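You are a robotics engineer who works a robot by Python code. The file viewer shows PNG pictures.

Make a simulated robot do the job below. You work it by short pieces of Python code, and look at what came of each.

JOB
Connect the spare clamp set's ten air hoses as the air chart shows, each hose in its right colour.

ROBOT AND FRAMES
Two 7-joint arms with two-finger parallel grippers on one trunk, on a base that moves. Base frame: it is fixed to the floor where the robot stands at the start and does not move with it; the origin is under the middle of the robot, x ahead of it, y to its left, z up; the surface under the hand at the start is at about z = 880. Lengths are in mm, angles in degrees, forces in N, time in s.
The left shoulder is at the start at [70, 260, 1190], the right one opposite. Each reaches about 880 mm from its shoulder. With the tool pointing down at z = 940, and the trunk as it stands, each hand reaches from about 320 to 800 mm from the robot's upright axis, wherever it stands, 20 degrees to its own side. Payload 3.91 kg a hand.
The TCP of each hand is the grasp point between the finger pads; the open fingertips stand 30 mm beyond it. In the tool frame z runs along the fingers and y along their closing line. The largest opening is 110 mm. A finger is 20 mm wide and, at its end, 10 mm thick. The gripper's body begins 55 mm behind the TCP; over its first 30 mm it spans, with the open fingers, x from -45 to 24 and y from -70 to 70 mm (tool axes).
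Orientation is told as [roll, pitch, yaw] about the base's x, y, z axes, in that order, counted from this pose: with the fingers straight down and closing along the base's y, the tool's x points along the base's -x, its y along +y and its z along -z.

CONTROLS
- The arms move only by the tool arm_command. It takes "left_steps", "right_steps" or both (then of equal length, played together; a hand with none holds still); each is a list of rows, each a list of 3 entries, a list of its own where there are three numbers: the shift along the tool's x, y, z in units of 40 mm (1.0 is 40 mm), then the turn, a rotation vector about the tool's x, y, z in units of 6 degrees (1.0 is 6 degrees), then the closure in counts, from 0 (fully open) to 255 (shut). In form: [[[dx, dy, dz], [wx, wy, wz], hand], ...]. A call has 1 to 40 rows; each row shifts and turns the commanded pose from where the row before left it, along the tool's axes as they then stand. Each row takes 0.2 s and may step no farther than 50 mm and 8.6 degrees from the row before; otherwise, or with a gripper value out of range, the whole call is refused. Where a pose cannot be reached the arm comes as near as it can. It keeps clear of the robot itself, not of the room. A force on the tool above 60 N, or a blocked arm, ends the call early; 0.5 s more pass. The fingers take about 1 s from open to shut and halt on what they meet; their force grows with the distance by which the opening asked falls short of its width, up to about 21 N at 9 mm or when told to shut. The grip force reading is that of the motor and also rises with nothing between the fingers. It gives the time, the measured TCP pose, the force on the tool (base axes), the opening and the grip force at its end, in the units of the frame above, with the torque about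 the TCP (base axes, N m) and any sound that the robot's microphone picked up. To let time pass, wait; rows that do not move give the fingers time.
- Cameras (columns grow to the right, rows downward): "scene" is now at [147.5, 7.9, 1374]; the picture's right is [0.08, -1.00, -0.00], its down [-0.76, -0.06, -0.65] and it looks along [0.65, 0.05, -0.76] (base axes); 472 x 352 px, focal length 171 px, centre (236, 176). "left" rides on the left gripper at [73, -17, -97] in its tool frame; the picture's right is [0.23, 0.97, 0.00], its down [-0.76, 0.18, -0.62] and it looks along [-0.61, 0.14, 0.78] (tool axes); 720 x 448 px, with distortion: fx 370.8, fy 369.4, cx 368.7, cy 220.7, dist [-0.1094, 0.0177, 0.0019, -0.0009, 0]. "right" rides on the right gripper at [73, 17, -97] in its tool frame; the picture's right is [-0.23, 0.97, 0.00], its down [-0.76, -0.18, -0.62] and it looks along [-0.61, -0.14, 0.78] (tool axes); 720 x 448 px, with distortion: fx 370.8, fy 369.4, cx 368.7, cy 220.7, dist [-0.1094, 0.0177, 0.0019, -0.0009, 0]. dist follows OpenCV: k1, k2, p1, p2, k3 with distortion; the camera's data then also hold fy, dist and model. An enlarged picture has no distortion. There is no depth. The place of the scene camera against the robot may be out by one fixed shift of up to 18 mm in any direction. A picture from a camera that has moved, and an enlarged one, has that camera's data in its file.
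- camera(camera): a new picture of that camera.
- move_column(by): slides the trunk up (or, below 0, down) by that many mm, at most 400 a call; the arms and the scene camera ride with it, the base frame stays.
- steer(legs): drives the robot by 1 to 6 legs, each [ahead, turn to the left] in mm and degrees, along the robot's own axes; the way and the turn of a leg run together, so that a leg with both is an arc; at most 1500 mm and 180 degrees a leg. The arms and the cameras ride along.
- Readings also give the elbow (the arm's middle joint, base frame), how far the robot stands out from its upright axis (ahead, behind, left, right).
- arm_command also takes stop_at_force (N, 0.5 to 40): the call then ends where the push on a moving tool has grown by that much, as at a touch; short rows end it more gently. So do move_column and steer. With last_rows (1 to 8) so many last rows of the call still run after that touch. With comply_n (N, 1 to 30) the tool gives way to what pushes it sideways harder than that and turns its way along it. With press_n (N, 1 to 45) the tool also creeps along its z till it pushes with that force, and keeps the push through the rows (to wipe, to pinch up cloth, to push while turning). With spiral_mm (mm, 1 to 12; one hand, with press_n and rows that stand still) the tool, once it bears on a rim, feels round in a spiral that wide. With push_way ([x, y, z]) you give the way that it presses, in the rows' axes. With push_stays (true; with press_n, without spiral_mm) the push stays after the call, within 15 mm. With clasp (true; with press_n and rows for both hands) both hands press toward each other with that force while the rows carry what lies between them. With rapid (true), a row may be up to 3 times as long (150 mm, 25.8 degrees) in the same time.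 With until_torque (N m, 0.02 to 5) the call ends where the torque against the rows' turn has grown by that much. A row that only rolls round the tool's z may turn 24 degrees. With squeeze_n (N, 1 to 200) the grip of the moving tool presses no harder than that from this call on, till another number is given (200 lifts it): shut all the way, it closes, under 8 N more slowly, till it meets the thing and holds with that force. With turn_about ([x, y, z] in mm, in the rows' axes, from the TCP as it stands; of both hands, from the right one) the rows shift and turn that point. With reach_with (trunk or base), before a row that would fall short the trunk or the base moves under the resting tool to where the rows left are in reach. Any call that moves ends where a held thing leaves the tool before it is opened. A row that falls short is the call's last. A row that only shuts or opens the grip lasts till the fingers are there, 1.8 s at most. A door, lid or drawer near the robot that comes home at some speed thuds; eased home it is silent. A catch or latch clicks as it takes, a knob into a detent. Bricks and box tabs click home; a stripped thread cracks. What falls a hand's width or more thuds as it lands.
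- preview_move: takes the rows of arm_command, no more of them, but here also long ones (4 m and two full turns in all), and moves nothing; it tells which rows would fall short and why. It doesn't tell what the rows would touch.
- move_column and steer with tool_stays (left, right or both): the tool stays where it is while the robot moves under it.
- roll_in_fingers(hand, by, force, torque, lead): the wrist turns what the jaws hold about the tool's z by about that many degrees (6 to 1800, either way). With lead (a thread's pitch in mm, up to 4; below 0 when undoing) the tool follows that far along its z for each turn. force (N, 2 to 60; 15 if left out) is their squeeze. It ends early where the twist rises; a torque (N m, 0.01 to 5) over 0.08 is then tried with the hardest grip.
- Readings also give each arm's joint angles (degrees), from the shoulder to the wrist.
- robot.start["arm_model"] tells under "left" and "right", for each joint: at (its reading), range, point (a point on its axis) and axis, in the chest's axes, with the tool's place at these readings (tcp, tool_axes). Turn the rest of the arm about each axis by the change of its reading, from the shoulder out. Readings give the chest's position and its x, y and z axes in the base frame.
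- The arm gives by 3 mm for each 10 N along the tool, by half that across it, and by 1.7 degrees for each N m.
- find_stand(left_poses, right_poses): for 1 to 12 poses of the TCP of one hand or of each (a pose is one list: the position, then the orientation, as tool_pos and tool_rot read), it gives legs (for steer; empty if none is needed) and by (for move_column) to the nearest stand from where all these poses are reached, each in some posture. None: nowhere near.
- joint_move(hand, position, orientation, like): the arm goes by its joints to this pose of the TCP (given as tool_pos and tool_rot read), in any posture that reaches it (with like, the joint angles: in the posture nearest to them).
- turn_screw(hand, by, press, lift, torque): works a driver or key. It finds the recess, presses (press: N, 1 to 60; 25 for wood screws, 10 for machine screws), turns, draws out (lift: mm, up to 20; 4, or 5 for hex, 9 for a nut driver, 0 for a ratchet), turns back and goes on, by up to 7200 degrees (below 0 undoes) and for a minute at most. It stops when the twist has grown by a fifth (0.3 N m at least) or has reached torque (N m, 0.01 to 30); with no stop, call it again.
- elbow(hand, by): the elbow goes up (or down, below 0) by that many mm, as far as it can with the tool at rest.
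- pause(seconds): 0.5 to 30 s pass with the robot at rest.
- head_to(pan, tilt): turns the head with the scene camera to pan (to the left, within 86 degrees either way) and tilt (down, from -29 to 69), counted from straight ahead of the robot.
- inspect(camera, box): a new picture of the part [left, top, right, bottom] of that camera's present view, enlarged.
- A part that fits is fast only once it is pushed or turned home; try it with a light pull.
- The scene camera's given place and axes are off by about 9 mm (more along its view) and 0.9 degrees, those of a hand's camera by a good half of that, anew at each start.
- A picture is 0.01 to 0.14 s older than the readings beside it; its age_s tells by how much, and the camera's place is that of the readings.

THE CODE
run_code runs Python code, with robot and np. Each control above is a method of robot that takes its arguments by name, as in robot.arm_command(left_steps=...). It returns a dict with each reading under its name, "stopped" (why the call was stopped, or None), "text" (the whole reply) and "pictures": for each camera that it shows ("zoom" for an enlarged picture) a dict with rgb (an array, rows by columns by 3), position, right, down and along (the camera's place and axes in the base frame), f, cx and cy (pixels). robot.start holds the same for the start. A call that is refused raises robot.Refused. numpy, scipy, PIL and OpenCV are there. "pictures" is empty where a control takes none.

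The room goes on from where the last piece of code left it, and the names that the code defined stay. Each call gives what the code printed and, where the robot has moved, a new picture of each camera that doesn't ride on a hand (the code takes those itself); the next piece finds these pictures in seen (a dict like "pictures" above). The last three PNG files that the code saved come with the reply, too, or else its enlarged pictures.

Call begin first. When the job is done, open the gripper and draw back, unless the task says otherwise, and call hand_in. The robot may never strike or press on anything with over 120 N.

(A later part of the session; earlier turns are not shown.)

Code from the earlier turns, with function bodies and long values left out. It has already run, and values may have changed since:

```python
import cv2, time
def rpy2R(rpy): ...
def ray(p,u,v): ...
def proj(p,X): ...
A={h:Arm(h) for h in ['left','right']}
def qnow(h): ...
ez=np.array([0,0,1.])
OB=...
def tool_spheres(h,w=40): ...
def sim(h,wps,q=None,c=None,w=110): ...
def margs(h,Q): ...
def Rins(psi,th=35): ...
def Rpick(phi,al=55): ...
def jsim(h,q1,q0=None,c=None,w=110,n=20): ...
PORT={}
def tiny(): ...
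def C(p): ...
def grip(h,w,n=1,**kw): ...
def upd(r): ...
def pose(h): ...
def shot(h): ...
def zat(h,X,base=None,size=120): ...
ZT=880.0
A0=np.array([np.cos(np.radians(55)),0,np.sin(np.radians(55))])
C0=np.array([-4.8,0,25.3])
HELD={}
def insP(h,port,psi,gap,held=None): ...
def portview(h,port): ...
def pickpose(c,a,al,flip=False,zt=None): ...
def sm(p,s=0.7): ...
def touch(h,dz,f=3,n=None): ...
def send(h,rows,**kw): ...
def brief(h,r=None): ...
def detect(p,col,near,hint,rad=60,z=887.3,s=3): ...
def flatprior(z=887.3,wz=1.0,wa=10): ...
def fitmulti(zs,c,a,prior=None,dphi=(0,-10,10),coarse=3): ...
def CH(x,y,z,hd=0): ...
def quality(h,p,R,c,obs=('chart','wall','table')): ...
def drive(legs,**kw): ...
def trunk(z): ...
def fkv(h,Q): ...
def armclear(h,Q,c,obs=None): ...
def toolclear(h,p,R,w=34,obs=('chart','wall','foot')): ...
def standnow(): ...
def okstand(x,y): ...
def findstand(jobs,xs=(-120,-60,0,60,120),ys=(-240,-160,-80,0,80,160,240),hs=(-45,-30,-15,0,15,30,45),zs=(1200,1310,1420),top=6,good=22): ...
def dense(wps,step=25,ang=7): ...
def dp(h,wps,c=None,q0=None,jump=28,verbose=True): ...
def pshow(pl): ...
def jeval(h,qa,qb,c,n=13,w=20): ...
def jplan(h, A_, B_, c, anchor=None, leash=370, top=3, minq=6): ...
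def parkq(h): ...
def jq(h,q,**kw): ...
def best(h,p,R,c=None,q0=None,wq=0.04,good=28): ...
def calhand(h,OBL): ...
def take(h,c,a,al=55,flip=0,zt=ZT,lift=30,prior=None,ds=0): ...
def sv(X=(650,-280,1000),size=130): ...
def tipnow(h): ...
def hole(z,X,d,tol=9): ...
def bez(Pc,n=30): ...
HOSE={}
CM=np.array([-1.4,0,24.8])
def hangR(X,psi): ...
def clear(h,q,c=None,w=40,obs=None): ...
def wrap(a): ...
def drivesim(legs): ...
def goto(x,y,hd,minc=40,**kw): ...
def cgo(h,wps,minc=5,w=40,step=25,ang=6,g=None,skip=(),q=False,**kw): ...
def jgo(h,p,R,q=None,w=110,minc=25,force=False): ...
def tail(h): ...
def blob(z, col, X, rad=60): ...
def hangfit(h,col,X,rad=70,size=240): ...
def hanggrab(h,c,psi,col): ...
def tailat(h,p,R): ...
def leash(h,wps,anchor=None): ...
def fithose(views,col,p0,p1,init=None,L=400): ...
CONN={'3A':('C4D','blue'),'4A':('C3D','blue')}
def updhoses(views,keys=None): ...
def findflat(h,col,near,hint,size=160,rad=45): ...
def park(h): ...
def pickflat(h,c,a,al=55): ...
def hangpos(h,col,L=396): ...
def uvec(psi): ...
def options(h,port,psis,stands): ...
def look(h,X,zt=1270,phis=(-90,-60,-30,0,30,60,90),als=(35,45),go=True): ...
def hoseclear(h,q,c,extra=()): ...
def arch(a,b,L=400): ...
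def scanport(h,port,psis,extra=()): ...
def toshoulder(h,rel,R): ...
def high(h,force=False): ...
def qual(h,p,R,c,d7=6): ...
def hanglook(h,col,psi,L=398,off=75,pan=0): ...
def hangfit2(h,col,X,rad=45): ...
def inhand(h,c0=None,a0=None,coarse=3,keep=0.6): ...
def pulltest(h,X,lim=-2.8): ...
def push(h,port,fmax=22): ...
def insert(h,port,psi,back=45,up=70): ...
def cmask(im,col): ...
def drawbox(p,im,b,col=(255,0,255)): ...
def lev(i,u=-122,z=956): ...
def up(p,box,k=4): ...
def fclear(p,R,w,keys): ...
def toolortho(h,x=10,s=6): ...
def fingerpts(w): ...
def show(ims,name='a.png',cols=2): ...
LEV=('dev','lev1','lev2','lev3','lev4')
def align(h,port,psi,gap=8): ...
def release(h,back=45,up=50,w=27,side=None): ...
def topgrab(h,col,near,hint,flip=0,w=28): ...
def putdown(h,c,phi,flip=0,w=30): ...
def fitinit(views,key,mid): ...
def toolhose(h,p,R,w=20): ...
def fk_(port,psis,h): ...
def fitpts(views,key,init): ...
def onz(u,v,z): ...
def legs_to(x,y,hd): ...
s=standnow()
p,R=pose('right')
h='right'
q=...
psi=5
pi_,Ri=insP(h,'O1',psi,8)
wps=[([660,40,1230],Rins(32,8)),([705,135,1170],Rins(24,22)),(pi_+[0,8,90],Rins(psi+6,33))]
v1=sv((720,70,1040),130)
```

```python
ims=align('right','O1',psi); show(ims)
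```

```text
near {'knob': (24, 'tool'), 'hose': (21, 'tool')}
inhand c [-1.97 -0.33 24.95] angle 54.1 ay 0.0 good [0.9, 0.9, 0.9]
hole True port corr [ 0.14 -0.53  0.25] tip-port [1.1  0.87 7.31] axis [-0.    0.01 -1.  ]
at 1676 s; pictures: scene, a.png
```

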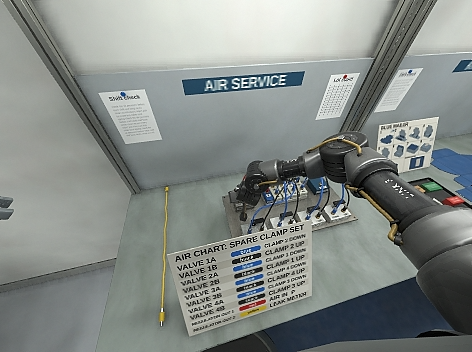

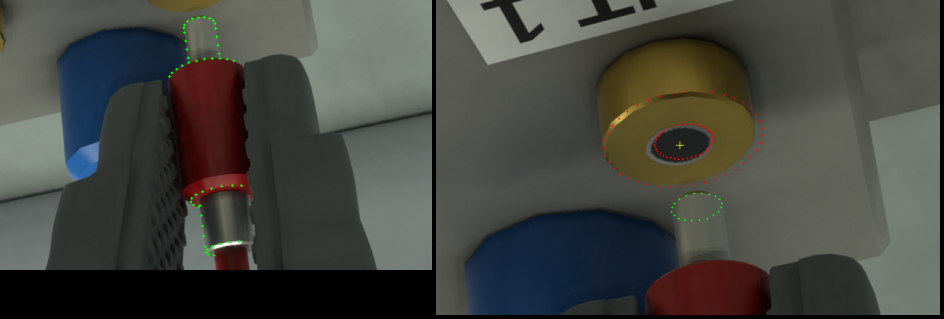

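```python
ok=push('right','O1'); print(ok)
z,im2,tip=portview('right','O1'); show([z['rgb']])
```

```text
entered [ 0.7  0.  -2.6] [0.1, 0.5, 0.2] True
STOPPED stopped in row 3 (right hand): it sank and bears again, or is held from two sides; the commanded pose is now the measured one
spiral [ 4.4 -0.5 -8.8] [-2.5, 0.0, 1.4] stopped in row 3 (right hand): it sank and bears again, or is held from two sides; the commanded pose is now the measured one
   ['heard: snap']
snap True [  3.4  -0.3 -13.4] [-4.0, -1.7, 15.4]
pull [-1.6, 1.1, -6.7] depth -16.0
pressed [-1.9, -1.7, 12.6] -15.4
True
at 1704 s; pictures: scene, a.png
```

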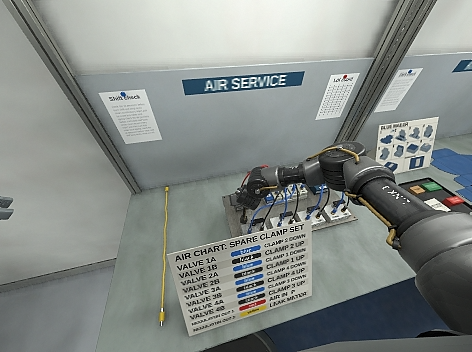

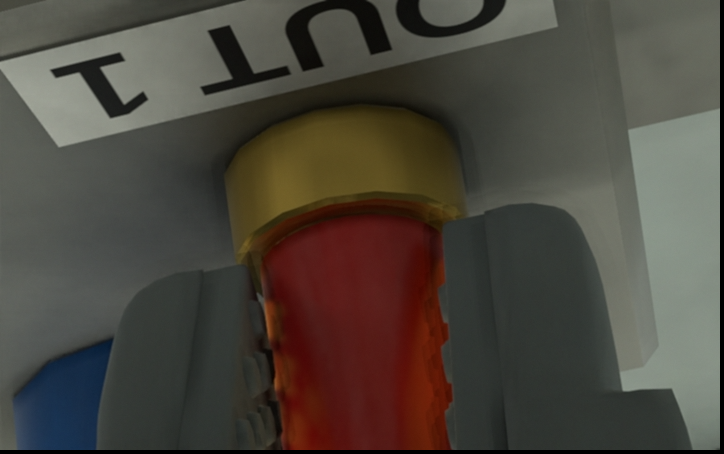

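```python
release('right',back=40,up=70,w=27)
p,R=pose('right'); wps=[([640,110,1230],Rins(25,30)),([600,-60,1320],Rins(45,30))]
print(sim('right',wps,w=27))
show([shot('right')['rgb'],sv((720,70,1040),130)])
```

```text
right t 1711.4 pos [ 671.8  122.8 1089.7] rot [0.8, -36.3, 4.9] F [-0.1, -1.2, 1.4] w 26.6 gf 0.0 
(0.0, array([111.89,  60.17, -91.23, 121.  , -70.94,   8.14, 112.9 ]), {'chart': (58, 'tool'), 'foot': (239, 'tool'), 'wall': (277, 'tool'), 'table': (218, 'tool'), 'dev': (158, 'tool'), 'knob': (139, 'tool'), 'postL': (520, 'tool'), 'postR': (536, 'upper'), 'lev1': (157, 'tool'), 'lev2': (202, 'tool'), 'lev3': (298, 'tool'), 'lev4': (405, 'tool'), 'arm': (390, 'upper'), 'hose': (79, 'tool')})
at 1711 s; pictures: scene, a.png
```

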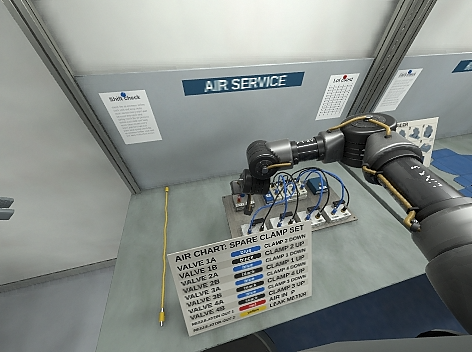

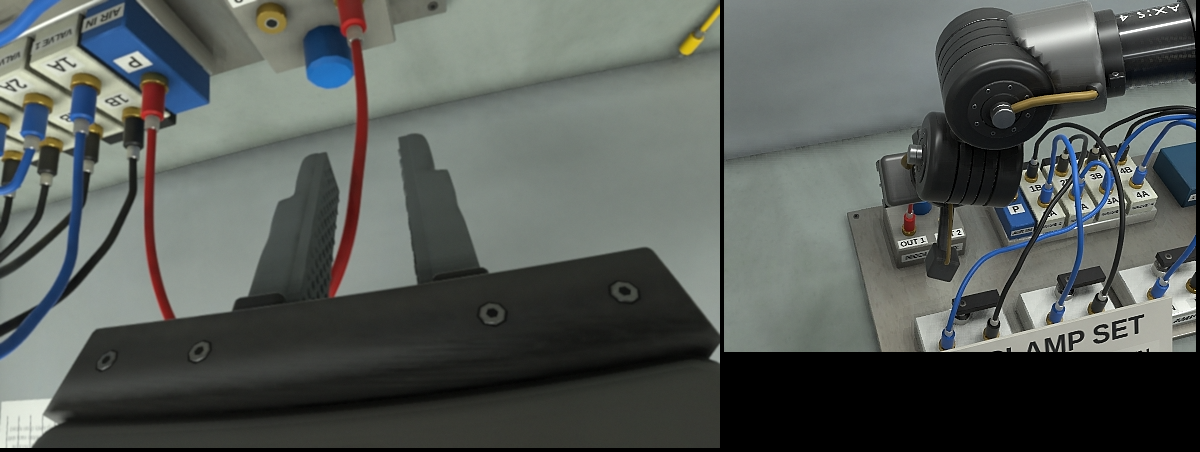

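```python
cgo('right',wps,w=27,step=15,stop_at_force=5)
sc=shot('scene'); zs=zat('scene',np.array([730,50,1040.]),sc,size=130)
show([sm(zs['rgb'],1.8)])
```

```text
right t 1725.5 pos [ 599.2  -61.5 1319.9] rot [0.0, -30.2, 45.2] F [0.5, 0.5, -0.7] w 26.6 gf 0.0
at 1725 s; pictures: scene, a.png
```

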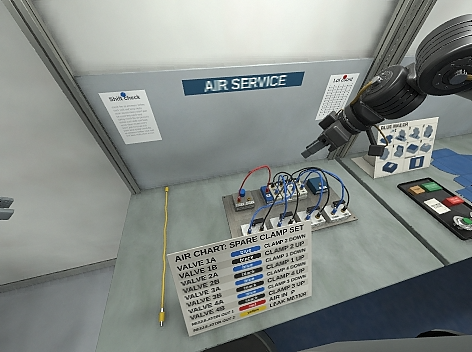

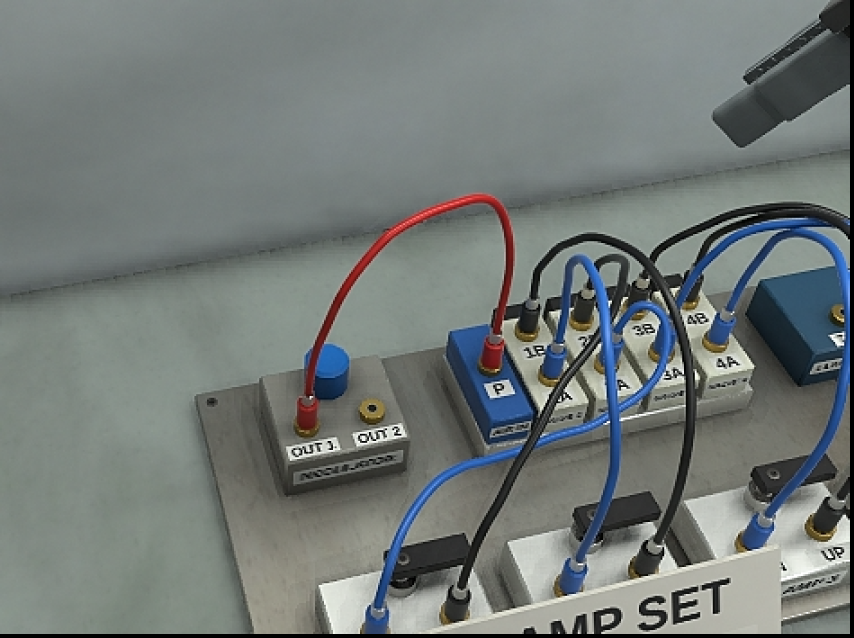

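```python
vr=shot('right'); park('right')
vl=look('left',[740,110],zt=1290)
CONN['P']=('O1','red')
views=[zs,vl]
X,cst=fitinit(views,'P',[[753,-16,1100],[830,0,1200],[760,110,1150],[720,129,1050]]) if False else fithose(views,'red',PORT['P']+ez*34,PORT['O1']+ez*34,L=400)
print(cst); print(np.round(X[::3])); HOSE['P']=X
ims=[]
for v in views+[vr]:
    im=np.asarray(v['rgb']).copy()
    for u,w in proj(C(v),X): cv2.circle(im,(int(u),int(w)),1,(0,255,255),-1)
    ims.append(im)
show(ims)
```

```text
right t 1729.9 pos [ 612.4 -374.8 1262.7] rot [3.1, 44.8, -167.2] F [-0.1, 0.3, -0.1] w 26.6 gf 0.0 
 q [ 74.   91.6 -68.   99.8 -51.   -0.3 -90.8]
left t 1735.3 pos [ 730.7  127.  1289.4] rot [-0.2, 35.0, 119.7] F [-0.6, 0.2, 0.3] w 109.9 gf 0.1 
 q [101.5  -2.3 -94.1  63.5 -55.7   8.1 -80.4]
15.722055322006916
[[ 753.  -16.  986.]
 [ 757.  -20. 1038.]
 [ 754.  -10. 1085.]
 [ 746.    8. 1122.]
 [ 735.   32. 1143.]
 [ 724.   59. 1146.]
 [ 715.   84. 1131.]
 [ 709.  105. 1100.]
 [ 709.  121. 1057.]
 [ 713.  129. 1009.]]
at 1736 s; pictures: scene, a.png
```

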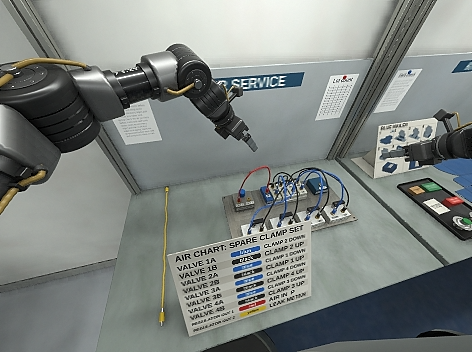

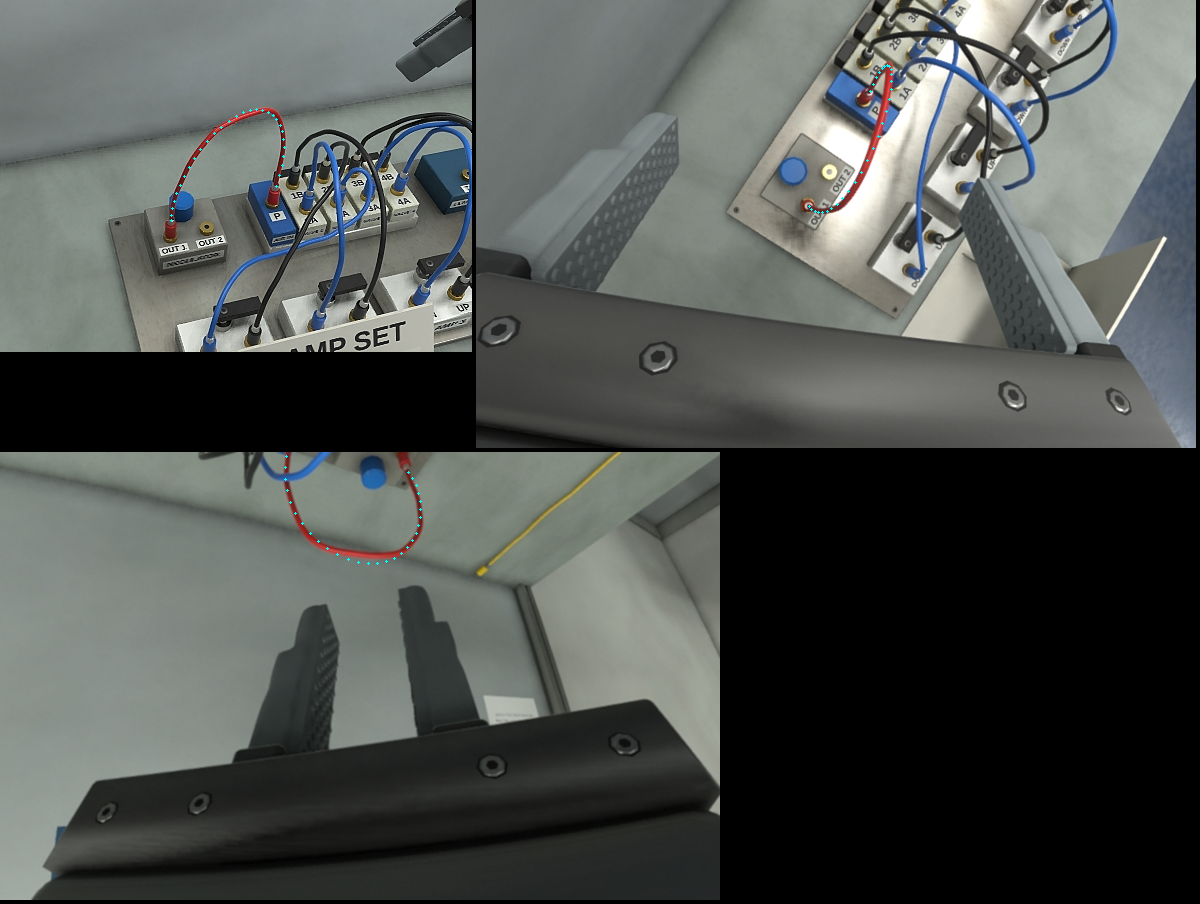

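```python
HELD['left']=(C0,A0); HELD['right']=(CM,A0)
def th(h,p,R,w=16):
    ts=tool_spheres(h,w); X=p+ts[:,:3]@R.T
    d={k:round((np.linalg.norm(X[:,None]-Y[None],axis=-1)-ts[:,3:4]-3).min()) for k,Y in HOSE.items()}
    return {k:v for k,v in d.items() if v<45},{k:round(toolclear(h,p,R,w,(k,))) for k in ('knob','lev1','chart')}
for psi in (-50,-40,-30,-20,-10,0,15):
    print('O2 left',psi,th('left',*insP('left','O2',psi,-13)))
for psi in (-30,-20,-10,0):
    print('O2 right',psi,th('right',*insP('right','O2',psi,-13)))
for psi in (60,75,90,105):
    print('TEST right',psi,th('right',*insP('right','TEST',psi,-13))[0])
```

```text
O2 left -50 ({'2A': 27, 'P': -12}, {'knob': 7, 'lev1': 66, 'chart': 161})
O2 left -40 ({'2A': 20, 'P': -16}, {'knob': 11, 'lev1': 59, 'chart': 146})
O2 left -30 ({'2A': 16, '2B': 38, 'P': -14}, {'knob': 14, 'lev1': 44, 'chart': 133})
O2 left -20 ({'2A': -7, '2B': 30, 'P': -9}, {'knob': 18, 'lev1': 33, 'chart': 123})
O2 left -10 ({'2A': -17, '2B': 13, 'P': -4}, {'knob': 21, 'lev1': 30, 'chart': 116})
O2 left 0 ({'2A': -1, '2B': -10, 'P': 2}, {'knob': 24, 'lev1': 30, 'chart': 113})
O2 left 15 ({'2A': 18, '2B': -5, '1A': 33, 'P': 12}, {'knob': 28, 'lev1': 31, 'chart': 113})
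O2 right -30 ({'2A': 18, '2B': 39, 'P': -17}, {'knob': 12, 'lev1': 65, 'chart': 135})
O2 right -20 ({'2A': 18, '2B': 31, 'P': -11}, {'knob': 15, 'lev1': 49, 'chart': 126})
O2 right -10 ({'2A': 3, '2B': 27, 'P': -5}, {'knob': 18, 'lev1': 37, 'chart': 119})
O2 right 0 ({'2A': -17, '2B': 23, 'P': -1}, {'knob': 21, 'lev1': 32, 'chart': 115})
TEST right 60 {'3B': 32}
TEST right 75 {}
TEST right 90 {}
TEST right 105 {}
at 1736 s; pictures: none, as the robot has not moved
```

```python
sts=[(x,y,1410,hd) for x,y in ((80,220),(100,100),(109,0),(110,-100)) for hd in (-30,-15,0,15)]
print('left O2'); options('left','O2',(-40,-30,-20),sts)
print('right TEST'); options('right','TEST',(60,75,90,105),sts)
h='left'; c=np.array([886,503,887.3]); p,R=pickpose(c,uvec(6),55,0,ZT)
for z in (1410,1340):
  for hd in (-35,-25,-15,-5,5):
    cc=CH(80,220,z,hd); Q,s=qual(h,p,R,cc)
    if len(Q):
        cl=clear(h,Q[s.argmax()],cc,w=34,obs=list(OB)); print(z,hd,round(s.max()),np.round(Q[s.argmax()]),{k:v for k,v in cl.items() if v[0]<110})
```

```text
left O2
[80, 220, 1410, -30] -40:q46/30 h-16 c121 w210 | -30:q38/18 h-15 c106 w221 | -20:q28/3 h-9 c46 w230
[80, 220, 1410, -15] -40:q37/36 h-16 c85 w210 | -30:q35/28 h-15 c67 w221 | -20:q31/18 h-9 c50 w230
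[80, 220, 1410, 0] -40:q15/17 h-16 c28 w210 | -30:q13/15 h-15 c29 w221 | -20:q10/12 h-9 c21 w230
[80, 220, 1410, 15] -40:-- | -30:-- | -20:--
[100, 100, 1410, -30] -40:q38/25 h-16 c59 w210 | -30:q37/18 h-15 c82 w221 | -20:q30/-1 h-9 c94 w230
[100, 100, 1410, -15] -40:q49/34 h-16 c110 w210 | -30:q44/28 h-15 c104 w221 | -20:q36/12 h-9 c94 w230
[100, 100, 1410, 0] -40:q35/35 h-16 c70 w210 | -30:q33/33 h-15 c50 w221 | -20:q31/25 h-9 c50 w230
[100, 100, 1410, 15] -40:q13/16 h-16 c27 w210 | -30:q12/14 h-15 c28 w221 | -20:q11/12 h-9 c18 w230
[109, 0, 1410, -30] -40:q31/18 h-16 c70 w210 | -30:q30/16 h-15 c74 w221 | -20:q29/12 h-9 c55 w230
[109, 0, 1410, -15] -40:q43/30 h-16 c84 w210 | -30:q41/28 h-15 c84 w221 | -20:q41/18 h-9 c94 w230
[109, 0, 1410, 0] -40:q49/42 h-16 c84 w210 | -30:q47/35 h-15 c86 w221 | -20:q44/30 h-9 c83 w230
[109, 0, 1410, 15] -40:q28/30 h-16 c42 w210 | -30:q27/29 h-15 c45 w221 | -20:q25/26 h-9 c48 w230
[110, -100, 1410, -30] -40:q27/15 h-16 c104 w210 | -30:q25/-1 h-15 c106 w221 | -20:q27/14 h-9 c76 w230
[110, -100, 1410, -15] -40:q41/29 h-16 c103 w210 | -30:q38/26 h-15 c67 w221 | -20:q37/24 h-9 c68 w230
[110, -100, 1410, 0] -40:q47/41 h-16 c83 w210 | -30:q43/37 h-15 c90 w221 | -20:q43/38 h-9 c90 w230
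[110, -100, 1410, 15] -40:q39/41 h-16 c64 w210 | -30:q38/40 h-15 c65 w221 | -20:q36/37 h-9 c67 w230
right TEST
[80, 220, 1410, -30] 60:-- | 75:-- | 90:-- | 105:--
[80, 220, 1410, -15] 60:-- | 75:-- | 90:-- | 105:--
[80, 220, 1410, 0] 60:-- | 75:-- | 90:-- | 105:--
[80, 220, 1410, 15] 60:-- | 75:-- | 90:-- | 105:--
[100, 100, 1410, -30] 60:-- | 75:-- | 90:-- | 105:--
[100, 100, 1410, -15] 60:-- | 75:-- | 90:-- | 105:--
[100, 100, 1410, 0] 60:q34/38 h32 c263 w201 | 75:-- | 90:-- | 105:--
[100, 100, 1410, 15] 60:q37/29 h32 c256 w201 | 75:q39/34 h48 c245 w186 | 90:q21/23 h62 c207 w173 | 105:--
[109, 0, 1410, -30] 60:-- | 75:-- | 90:-- | 105:--
[109, 0, 1410, -15] 60:q21/38 h32 c285 w201 | 75:-- | 90:-- | 105:--
[109, 0, 1410, 0] 60:q45/42 h32 c337 w201 | 75:q38/38 h48 c315 w186 | 90:q16/27 h62 c274 w173 | 105:--
[109, 0, 1410, 15] 60:q38/31 h32 c314 w201 | 75:q42/35 h48 c310 w186 | 90:q37/29 h62 c294 w173 | 105:q25/24 h77 c258 w159
[110, -100, 1410, -30] 60:-- | 75:-- | 90:-- | 105:--
[110, -100, 1410, -15] 60:q27/34 h32 c343 w201 | 75:-- | 90:-- | 105:--
[110, -100, 1410, 0] 60:q46/39 h32 c343 w201 | 75:q43/40 h48 c357 w186 | 90:q31/35 h62 c352 w173 | 105:q4/21 h77 c309 w159
[110, -100, 1410, 15] 60:q44/38 h32 c343 w201 | 75:q47/38 h48 c357 w186 | 90:q40/35 h62 c365 w173 | 105:q33/29 h77 c345 w159
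1410 -35 53 [  -1.   49.  -18.   73.    8.  -34. -110.] {'wall': (28, 'tool'), 'table': (9, 'tool'), 'postL': (108, 'tool')}
1410 -25 55 [  16.   42.  -31.   67.    7.  -34. -116.] {'wall': (28, 'tool'), 'table': (9, 'tool'), 'postL': (108, 'tool')}
1410 -15 54 [ 49.  40. -88.  56.   4. -33. -80.] {'wall': (28, 'tool'), 'table': (9, 'tool'), 'postL': (108, 'tool')}
1410 -5 36 [  59.   22. -107.   38.   -0.  -25.  -68.] {'wall': (28, 'tool'), 'table': (9, 'tool'), 'postL': (108, 'tool')}
1340 -35 42 [ -5.  60. -18.  87.   2. -43. -98.] {'chart': (109, 'upper'), 'wall': (28, 'tool'), 'table': (9, 'tool'), 'postL': (108, 'tool')}
1340 -25 55 [  13.   46.  -22.   81.   -1.  -44. -116.] {'wall': (28, 'tool'), 'table': (9, 'tool'), 'postL': (108, 'tool')}
1340 -15 55 [  31.   39.  -40.   71.   -1.  -42. -116.] {'wall': (28, 'tool'), 'table': (9, 'tool'), 'postL': (108, 'tool')}
1340 -5 54 [ 60.  31. -91.  58.  -6. -36. -80.] {'wall': (28, 'tool'), 'table': (9, 'tool'), 'postL': (108, 'tool')}
1340 5 36 [ 60.  13. -84.  38.  -7. -26. -92.] {'wall': (28, 'tool'), 'table': (9, 'tool'), 'postL': (108, 'tool')}
at 1736 s; pictures: none, as the robot has not moved
```

```python
h='left'; high('left'); s=standnow(); goto(s[0],s[1],-15)
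c=np.array([886,503,887.3]); p,R=pickpose(c,uvec(6),55,0,ZT); grip(h,34)
ph=p+[-60,0,190]; q=best(h,ph,R,q0=qnow(h)); print(np.round(q),{k:v for k,v in jsim(h,q,w=34).items() if v[0]<150})
e,q2,cl=sim(h,[(p+[-20,0,90],R),(p+[0,0,3],R)],q=q,w=34); print(e,np.round(q2),{k:v for k,v in cl.items() if v[0]<150})
jgo(h,ph,R,w=34); cgo(h,[(p+[-20,0,90],R)])
upd(robot.head_to(pan=35,tilt=42))
cB,aB,im=findflat(h,'yellow',(886,503),6)
show([im,shot(h)['rgb']])
```

```text
left t 1738.6 pos [ 611.9  499.5 1382.4] rot [-0.2, 50.0, 141.6] F [-1.0, 0.2, -0.9] w 109.9 gf 0.0 
 q [116.8  62.3 -95.2 123.7 -52.6  -0.6 -62.4]
[[0.0, -17.0]] {}
base [81.5, 218.7, -15.3] 
[  81.5   220.8  1420.7   -15.22]
[  85.   58. -117.  100.  -20.  -53.  -50.] {'wall': (86, 'tool'), 'postL': (128, 'tool')}
0.0 [  62.   36. -123.   54.    3.  -34.  -51.] {'wall': (28, 'tool'), 'table': (12, 'tool'), 'postL': (108, 'tool')}
left t 1743.0 pos [ 807.6  501.4 1095.9] rot [0.2, 54.8, -174.0] F [-1.0, -0.1, -0.4] w 33.9 gf 0.0 
 q [  82.1   58.7 -112.9  100.6  -20.7  -53.2  -51.9]
left t 1744.9 pos [848.8 503.  995.8] rot [-0.3, 55.4, -174.3] F [-0.1, -1.1, 0.2] w 33.9 gf 0.0 
plug [883.1  503.24 888.71] 6.9 0.89
at 1746 s; pictures: scene, a.png
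```

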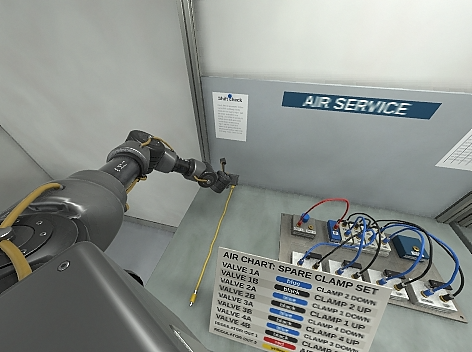

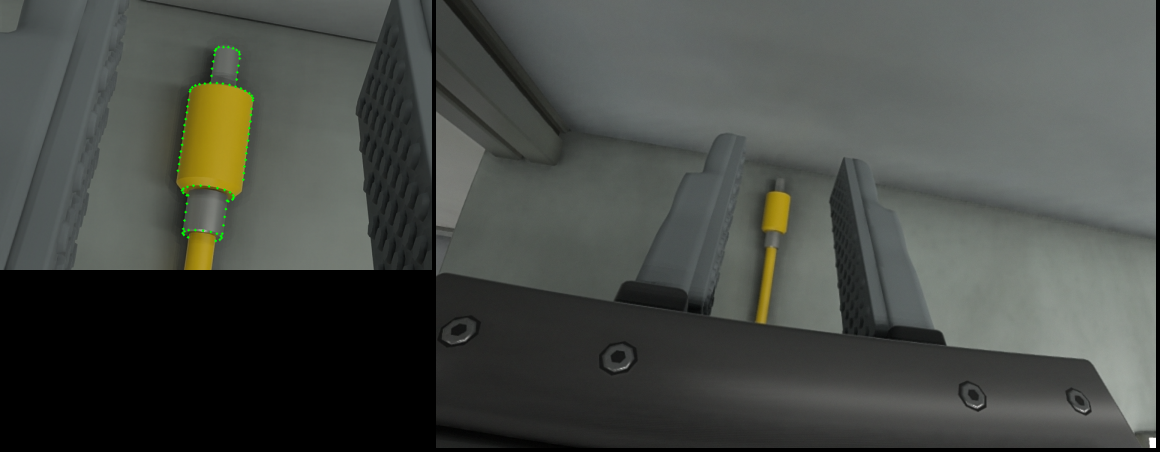

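```python
ims=pickflat('left',cB,aB); print(HELD['left']); show(ims)
```

```text
left t 1749.4 pos [865.7 499.2 932.1] rot [0.0, 54.9, -173.1] F [-0.2, 0.1, 0.4] w 33.9 gf 0.1 
  near {'wall': (31, 'tool')}
[883.93 501.56 890.29] 6.9 0.83
 touch True [866.8 498.3 906.5] plan z 905.7
left t 1754.6 pos [866.9 498.4 906.5] rot [0.0, 55.2, -173.1] F [1.1, 0.3, 1.3] w 13.4 gf 21.3 
inhand c [-4.69 -0.59 23.85] angle 54.4 ay 0.007 good [0.8, 0.81, 0.75]
(array([-5.12, -0.5 , 24.52]), array([0.58, 0.  , 0.82]))
at 1755 s; pictures: scene, a.png
```

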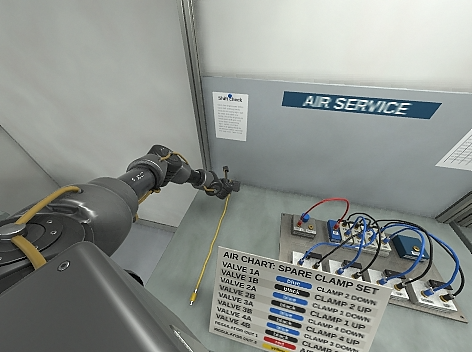

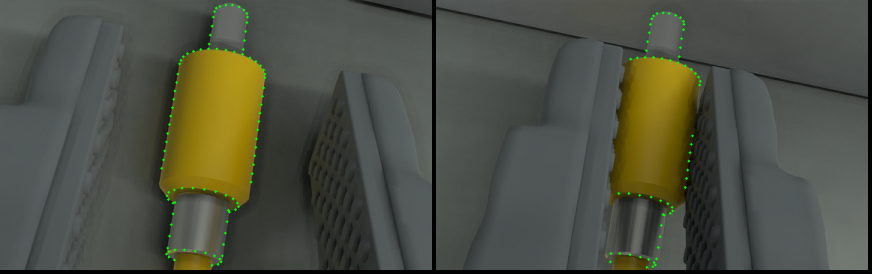

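```python
h='left'
cgo(h,[([840,497,990],Rpick(6,55)),([780,495,1120],Rpick(5,55))],w=15,skip=('table',))
s=standnow(); p,R=pose(h); q=qnow(h)
for hd_ in (-5,5,10):
    c=CH(s[0],s[1],s[2],hd_); cp,cR=c
    q,e=A[h].ik(cR.T@(p-cp),cR.T@R,q,margin=1); cl=clear(h,q,c,15,obs=list(OB)); cl2=clear('right',qnow('right'),c,27,obs=list(OB))
    print(hd_,round(e,1),np.round(q),{k:v for k,v in cl.items() if v[0]<130},{k:v for k,v in cl2.items() if v[0]<150})
drive([[0,float(10-s[3])]],tool_stays='left'); print(standnow())
wps=[([700,490,1400],Rpick(-10,65)),([660,480,1725],Rpick(-30,75))]
w2=[toshoulder('left',[620,-50,310],Rpick(-60,75))]
print(np.round(w2[0][0])); print(sim(h,wps,w=15)); print(sim(h,wps+w2,w=15))
```

```text
left t 1757.9 pos [ 779.8  494.3 1120.4] rot [-0.3, 55.0, -174.8] F [-1.0, 0.8, -0.7] w 13.4 gf 21.4 
-5 0.0 [  83.   46. -106.  100.  -33.  -54.  -48.] {'wall': (116, 'tool')} {}
5 0.0 [  83.   31. -105.   89.  -31.  -49.  -52.] {'wall': (116, 'tool')} {}
10 0.0 [  83.   24. -104.   83.  -30.  -46.  -55.] {'wall': (116, 'tool')} {}
base [80.4, 219.3, 10.0] 
[  80.6   220.2  1409.7    10.13]
[ 700.  280. 1720.]
(0.0, array([132.65,  35.35, -79.3 ,  81.1 , -55.25,   8.58, -63.46]), {'chart': (188, 'wrist'), 'foot': (322, 'tool'), 'wall': (124, 'tool'), 'table': (248, 'tool'), 'dev': (336, 'tool'), 'knob': (351, 'tool'), 'postL': (161, 'tool'), 'postR': (979, 'tool'), 'lev1': (393, 'tool'), 'lev2': (506, 'tool'), 'lev3': (627, 'tool'), 'lev4': (752, 'tool'), 'arm': (390, 'upper'), 'hose': (313, 'tool')})
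(0.0, array([127.76,  13.33, -78.3 ,  64.15, -44.31,  17.66, -69.15]), {'chart': (188, 'wrist'), 'foot': (322, 'tool'), 'wall': (124, 'tool'), 'table': (248, 'tool'), 'dev': (336, 'tool'), 'knob': (351, 'tool'), 'postL': (161, 'tool'), 'postR': (828, 'tool'), 'lev1': (393, 'tool'), 'lev2': (506, 'tool'), 'lev3': (627, 'tool'), 'lev4': (752, 'tool'), 'arm': (390, 'upper'), 'hose': (313, 'tool')})
at 1763 s; pictures: scene
```

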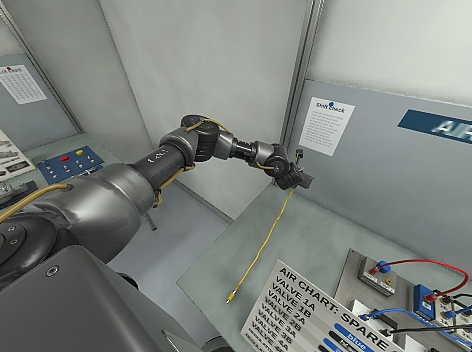

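```python
upd(robot.head_to(pan=0,tilt=-20)); sc=shot('scene'); im=sm(sc['rgb'],2).copy()
for X in ([660,480,1830],[700,280,1830]):
    u,v=proj(C(sc),np.array(X,float)); cv2.circle(im,(int(u*2),int(v*2)),4,(255,0,255),-1)
show([im])
```

```text
at 1764 s; pictures: scene, a.png
```

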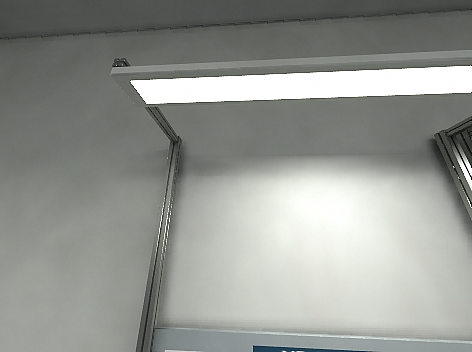

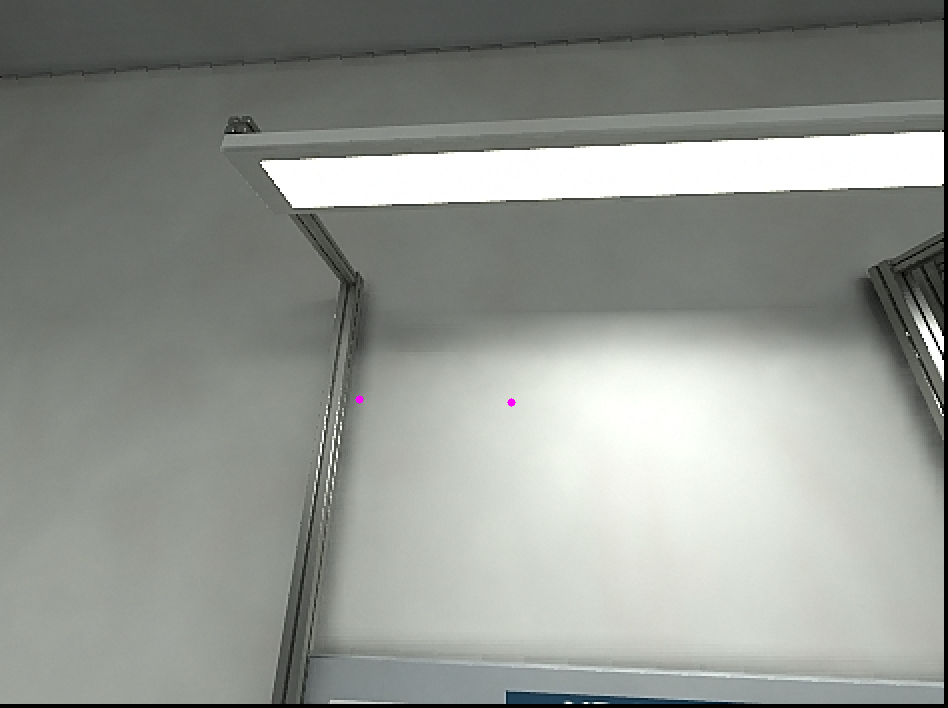

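```python
o,d=ray(C(sc),350/2,285/2); print('post top',np.round(o+d*(915-o[0])/d[0]))
upd(robot.head_to(pan=5,tilt=36))
cgo('left',wps,w=15); upd(robot.pause(seconds=2)); cgo('left',w2,w=15,step=15)
upd(robot.pause(seconds=12))
hd=standnow()[3]
t=tail('left'); print(t)
show([sm(shot('scene')['rgb'],2)])
```

```text
post top [ 915.  685. 2177.]
left t 1771.9 pos [ 659.5  482.4 1726. ] rot [-0.2, 75.3, 150.0] F [-0.2, -0.7, 0.0] w 13.4 gf 21.7 
left t 1777.3 pos [ 699.6  279.2 1718.7] rot [1.4, 74.8, 131.5] F [0.1, -0.4, -1.1] w 13.4 gf 20.6 
[ 700.95  278.06 1699.74]
at 1789 s; pictures: scene, a.png
```

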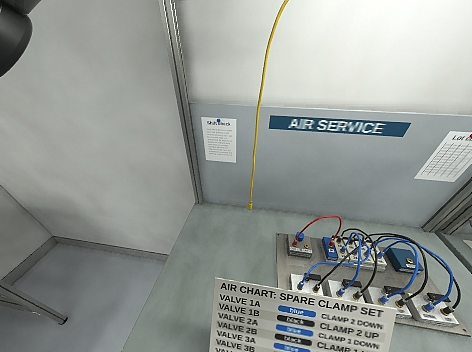

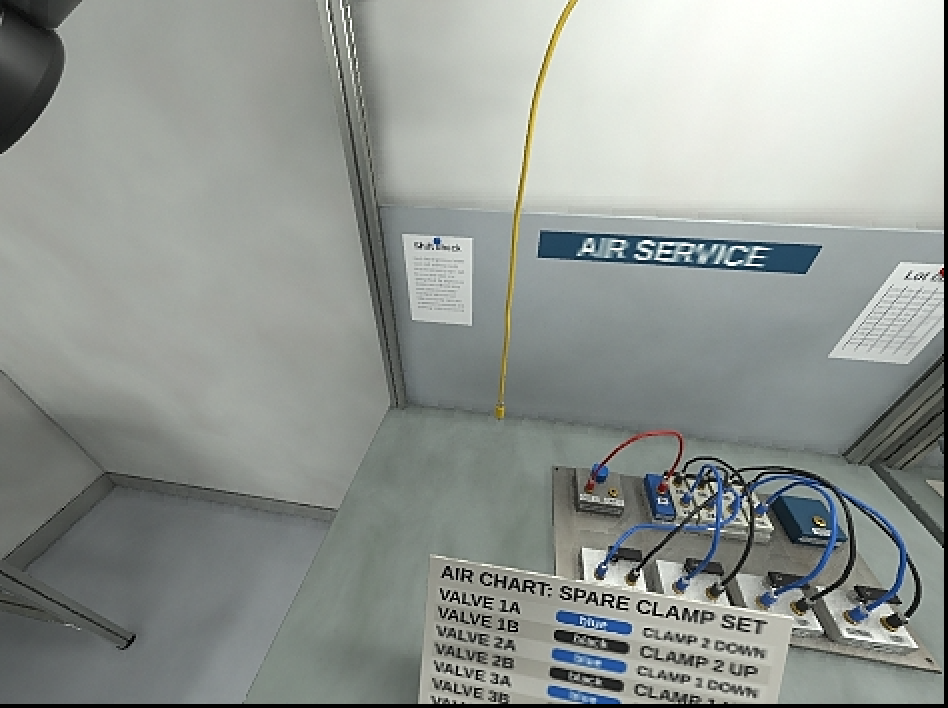

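```python
f,ims=hanglook('right','yellow',hd+75,L=520)
print({k:v for k,v in clear('right',qnow('right'),w=70).items() if v[0]<200})
show(ims)
```

```text
guess [ 652.45  335.27 1179.74] seen [ 658.23  325.95 1179.74]
right t 1794.0 pos [ 647.1  201.4 1213.7] rot [-0.2, -34.9, 85.3] F [-0.3, 0.3, -0.4] w 70.2 gf 0.1 
 q [ 93.7  37.6 -91.  105.3 -55.5   6.6  85.6]
fit [ 662.35  325.63 1180.54] [-0.   -0.04 -1.  ] 0.9
{'chart': (157, 'tool'), 'hose': (123, 'tool')}
at 1796 s; pictures: scene, a.png
```

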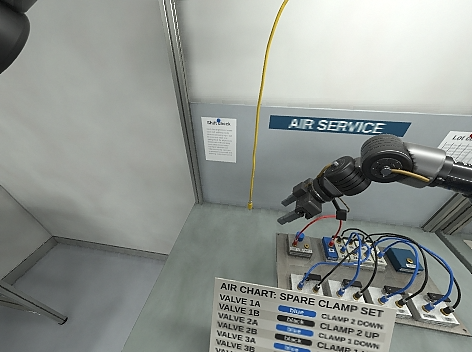

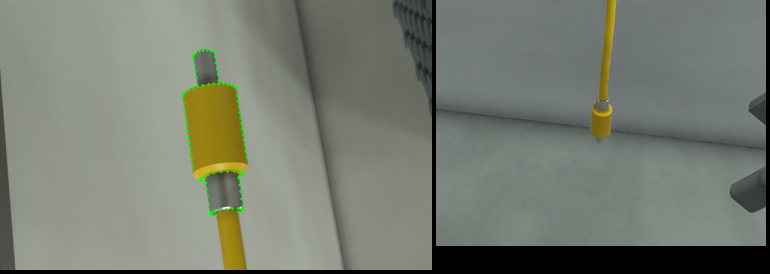

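```python
ims=hanggrab('right',f[0],hd+75,'yellow'); print(HELD['right']); show(ims)
```

```text
fit [ 661.61  326.09 1181.6 ] [-0.01 -0.04 -1.  ] 0.92
 fit [ 661.38  324.72 1181.39] [ 0.    0.01 -1.  ] 0.94
right t 1801.2 pos [ 660.5  309.5 1200.8] rot [0.1, -35.2, 84.7] F [-0.5, 0.3, 0.0] w 13.5 gf 20.6 
inhand c [-1.39 -0.35 25.94] angle 54.4 ay 0.002 good [0.91, 0.91, 0.87]
(array([-1.08, -0.27, 25.43]), array([0.58, 0.  , 0.82]))
at 1801 s; pictures: scene, a.png
```

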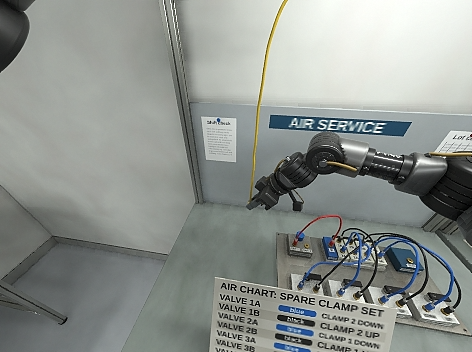

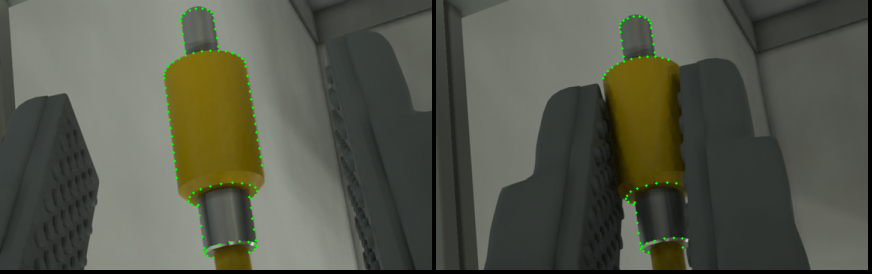

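```python
pr,Rr=pose('right'); cgo('right',[(pr+[0,-20,85],Rr)],w=15)
wps=[([675,410,1620],rpy2R([0,50,152])),([655,490,1510],rpy2R([0,10,207]))]
print(leash('left',wps), sim('left',wps,w=15)); cgo('left',wps,w=15)
cgo('right',[([675,200,1285],Rins(85,35))],w=15)
wps=[([650,510,1290],Rins(-72,35))]
print(leash('left',wps), sim('left',wps,w=15)); cgo('left',wps,w=15)
show([sm(shot('scene')['rgb'],2)])
```

```text
right t 1802.7 pos [ 659.1  289.3 1286.5] rot [0.1, -35.2, 84.8] F [-0.5, -0.6, -0.8] w 13.5 gf 21.0 
(278, 415) (0.0, array([ 139.45,   -3.76, -140.45,   51.64,  -82.95,   60.1 ,  -34.31]), {'chart': (362, 'upper'), 'foot': (500, 'upper'), 'wall': (187, 'tool'), 'table': (482, 'upper'), 'dev': (633, 'tool'), 'knob': (626, 'tool'), 'postL': (193, 'tool'), 'postR': (848, 'tool'), 'lev1': (655, 'tool'), 'lev2': (738, 'tool'), 'lev3': (834, 'tool'), 'lev4': (936, 'tool'), 'arm': (189, 'tool'), 'hose': (529, 'tool')})
left t 1807.2 pos [ 656.1  490.9 1509. ] rot [0.0, 10.2, -153.3] F [0.5, 0.6, 0.2] w 13.4 gf 20.9 
right t 1808.7 pos [ 675.9  201.2 1286.6] rot [0.3, -34.7, 84.6] F [1.1, 0.8, -1.8] w 13.6 gf 21.5 
(275, 342) (0.0, array([102.58,  37.07, -92.02,  84.31, -64.86,  27.59,  64.85]), {'chart': (269, 'tool'), 'foot': (419, 'tool'), 'wall': (187, 'tool'), 'table': (391, 'tool'), 'dev': (473, 'tool'), 'knob': (485, 'tool'), 'postL': (185, 'tool'), 'postR': (980, 'wrist'), 'lev1': (508, 'tool'), 'lev2': (617, 'tool'), 'lev3': (733, 'tool'), 'lev4': (855, 'tool'), 'arm': (271, 'tool'), 'hose': (427, 'tool')})
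left t 1812.7 pos [ 650.   509.2 1291.3] rot [-0.1, -35.1, -71.9] F [-0.6, -0.7, -0.1] w 13.4 gf 20.7
at 1813 s; pictures: scene, a.png
```

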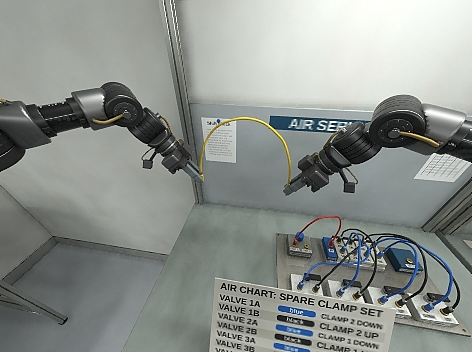

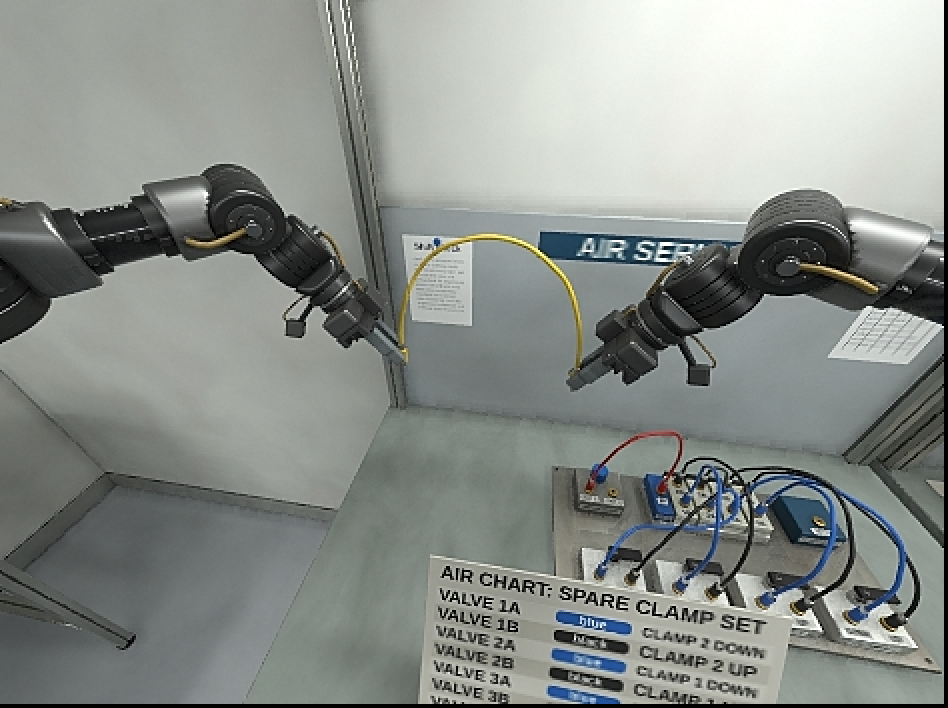

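```python
s=standnow(); legs=[[0,float(50-s[3])],[-130.,0.]]
print(drivesim(legs+[[0,-97],[165,0],[0,47]]))
drive(legs); print(standnow(),legs_to(109,0,0))
goto(109,0,0)
upd(robot.head_to(pan=0,tilt=45)); tiny()
brief('left'); brief('right'); show([sm(shot('scene')['rgb'],2)])
```

```text
{'chart': (140, 'right', 'tool'), 'foot': (373, 'right', 'tool'), 'wall': (141, 'left', 'tool'), 'table': (387, 'right', 'tool'), 'dev': (327, 'right', 'tool'), 'knob': (294, 'left', 'tool'), 'postL': (204, 'left', 'tool'), 'postR': (319, 'left', 'tool'), 'lev1': (309, 'right', 'tool'), 'lev2': (310, 'right', 'tool'), 'lev3': (309, 'right', 'tool'), 'lev4': (308, 'right', 'tool'), 'arm': (272, 'left', 'tool'), 'hose': (124, 'left', 'tool')}
base [-4.4, 119.1, 50.2] 
[   0.8   124.   1412.4    50.25] [[0, -99.1465279267633], [164.56986358382872, 0], [0, 48.89267880397256]]
[[0.0, -99.0], [165.0, 0.0], [0.0, 49.0]] {}
base [106.1, -0.7, -0.1] 
[ 106.      0.5  1410.9     0.16]
left t 1826.4 pos [ 716.1  186.4 1291.1] rot [-0.1, -35.0, -81.8] F [0.0, -0.4, -1.2] w 13.4 gf 21.3 
right t 1826.4 pos [ 688.1 -122.7 1285. ] rot [0.0, -34.9, 74.8] F [0.6, 0.6, -0.3] w 13.6 gf 21.0
at 1826 s; pictures: scene, t.png, a.png
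```

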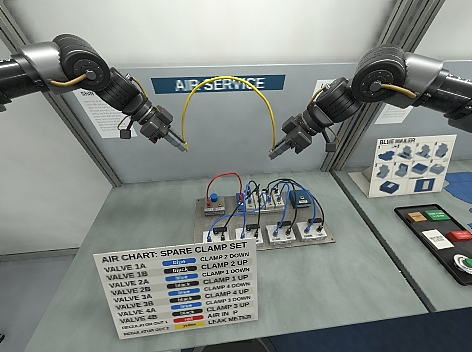

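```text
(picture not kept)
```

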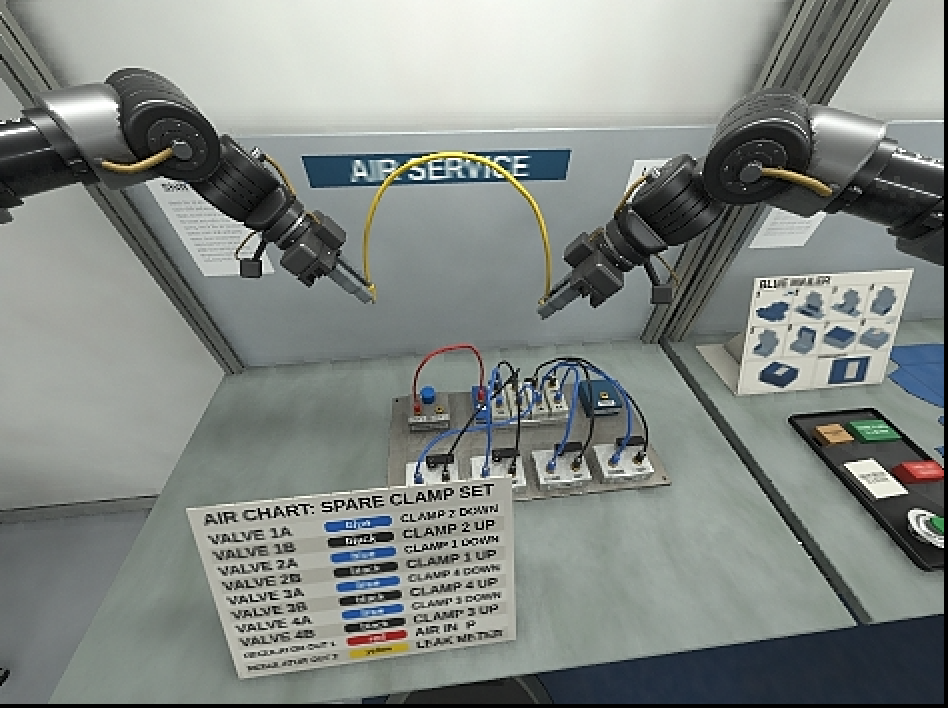

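```python
psi=-27
pi_,Ri=insP('left','O2',psi,8); u=uvec(psi); print(pi_)
Rw=[([765,-235,1225],Rins(72,30))]
Lw=[([655,120,1240],Rins(-40,35)),(pi_-u*62+[0,0,130],Ri),(pi_-u*58+[0,0,60],Ri),(pi_-u*25+[0,0,25],Ri),(pi_+[0,0,8],Ri)]
print('R',sim('right',Rw,w=15))
for n in range(1,6):
    e,q,c=sim('left',Lw[:n],w=15); print(n,e,np.round(Lw[n-1][0]),np.round(q),{k:v for k,v in c.items() if v[0]<110},th('left',*Lw[n-1])[0])
print(leash('left',Lw,anchor=tailat('right',*Rw[0])))
```

```text
[709.75  87.9  993.61]
R (0.0, array([ 98.76,  35.7 , -98.08,  73.14, -62.67,  23.49,  62.45]), {'chart': (245, 'tool'), 'foot': (397, 'tool'), 'wall': (179, 'tool'), 'table': (325, 'tool'), 'dev': (265, 'tool'), 'knob': (359, 'tool'), 'postL': (794, 'tool'), 'postR': (280, 'wrist'), 'lev1': (351, 'tool'), 'lev2': (300, 'tool'), 'lev3': (270, 'tool'), 'lev4': (277, 'tool'), 'arm': (294, 'tool'), 'hose': (90, 'tool')})
1 0.0 [ 655  120 1240] [101.  34. -95. 118. -61. -16. 132.] {'hose': (104, 'tool')} {}
2 0.0 [ 655.  116. 1124.] [  88.   29. -101.  115.  -58.  -36.  140.] {'chart': (59, 'tool'), 'hose': (37, 'tool')} {'P': 37}
3 0.0 [ 658.  114. 1054.] [  79.   29. -104.  109.  -47.  -40.  128.] {'chart': (59, 'tool'), 'dev': (94, 'tool'), 'knob': (90, 'tool'), 'lev1': (92, 'tool'), 'hose': (26, 'tool')} {'P': 26}
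4 0.0 [ 687.   99. 1019.] [  76.   26. -104.   98.  -40.  -38.  120.] {'chart': (59, 'tool'), 'dev': (59, 'tool'), 'knob': (46, 'tool'), 'lev1': (86, 'tool'), 'hose': (10, 'tool')} {'2B': 40, 'P': 9}
5 0.0 [ 710.   88. 1002.] [  74.   23. -105.   91.  -37.  -35.  116.] {'chart': (59, 'tool'), 'table': (102, 'tool'), 'dev': (42, 'tool'), 'knob': (19, 'tool'), 'lev1': (64, 'tool'), 'hose': (-14, 'tool')} {'2A': 24, '2B': 40, 'P': -14}
(343, 398)
at 1826 s; pictures: none, as the robot has not moved
```

```python
cgo('left',[([690,140,1270],Rins(-55,35))],w=15)
cgo('right',Rw,w=15)
cgo('left',Lw[:2],w=15,step=18)
cgo('left',Lw[2:4],w=15,step=12,skip=LEV,stop_at_force=4)
tiny(); show([sm(sv((730,-60,1100),150),1.5),shot('left')['rgb']],cols=2)
```

```text
left t 1828.1 pos [ 689.9  139.9 1270. ] rot [-0.1, -35.2, -55.0] F [0.1, -0.2, 0.0] w 13.4 gf 21.1 
right t 1830.0 pos [ 765.8 -236.  1225.9] rot [0.1, -29.9, 72.1] F [-0.7, -0.1, -1.1] w 13.6 gf 21.1 
left t 1832.7 pos [ 654.2  116.3 1124.4] rot [0.4, -35.1, -27.1] F [-0.2, -0.6, 0.4] w 13.4 gf 21.0 
left t 1838.0 pos [ 688.5   98.8 1018.9] rot [-0.1, -35.3, -26.9] F [-0.4, 0.6, -0.2] w 13.4 gf 20.9 
  near {'hose': (9, 'tool')}
at 1838 s; pictures: scene, t.png, a.png
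```

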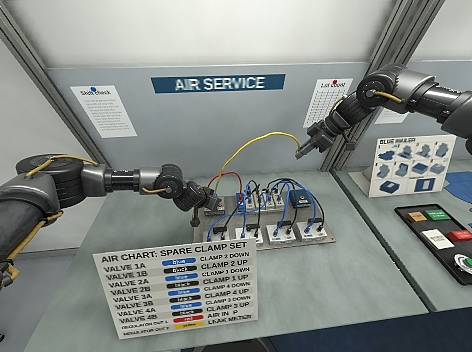

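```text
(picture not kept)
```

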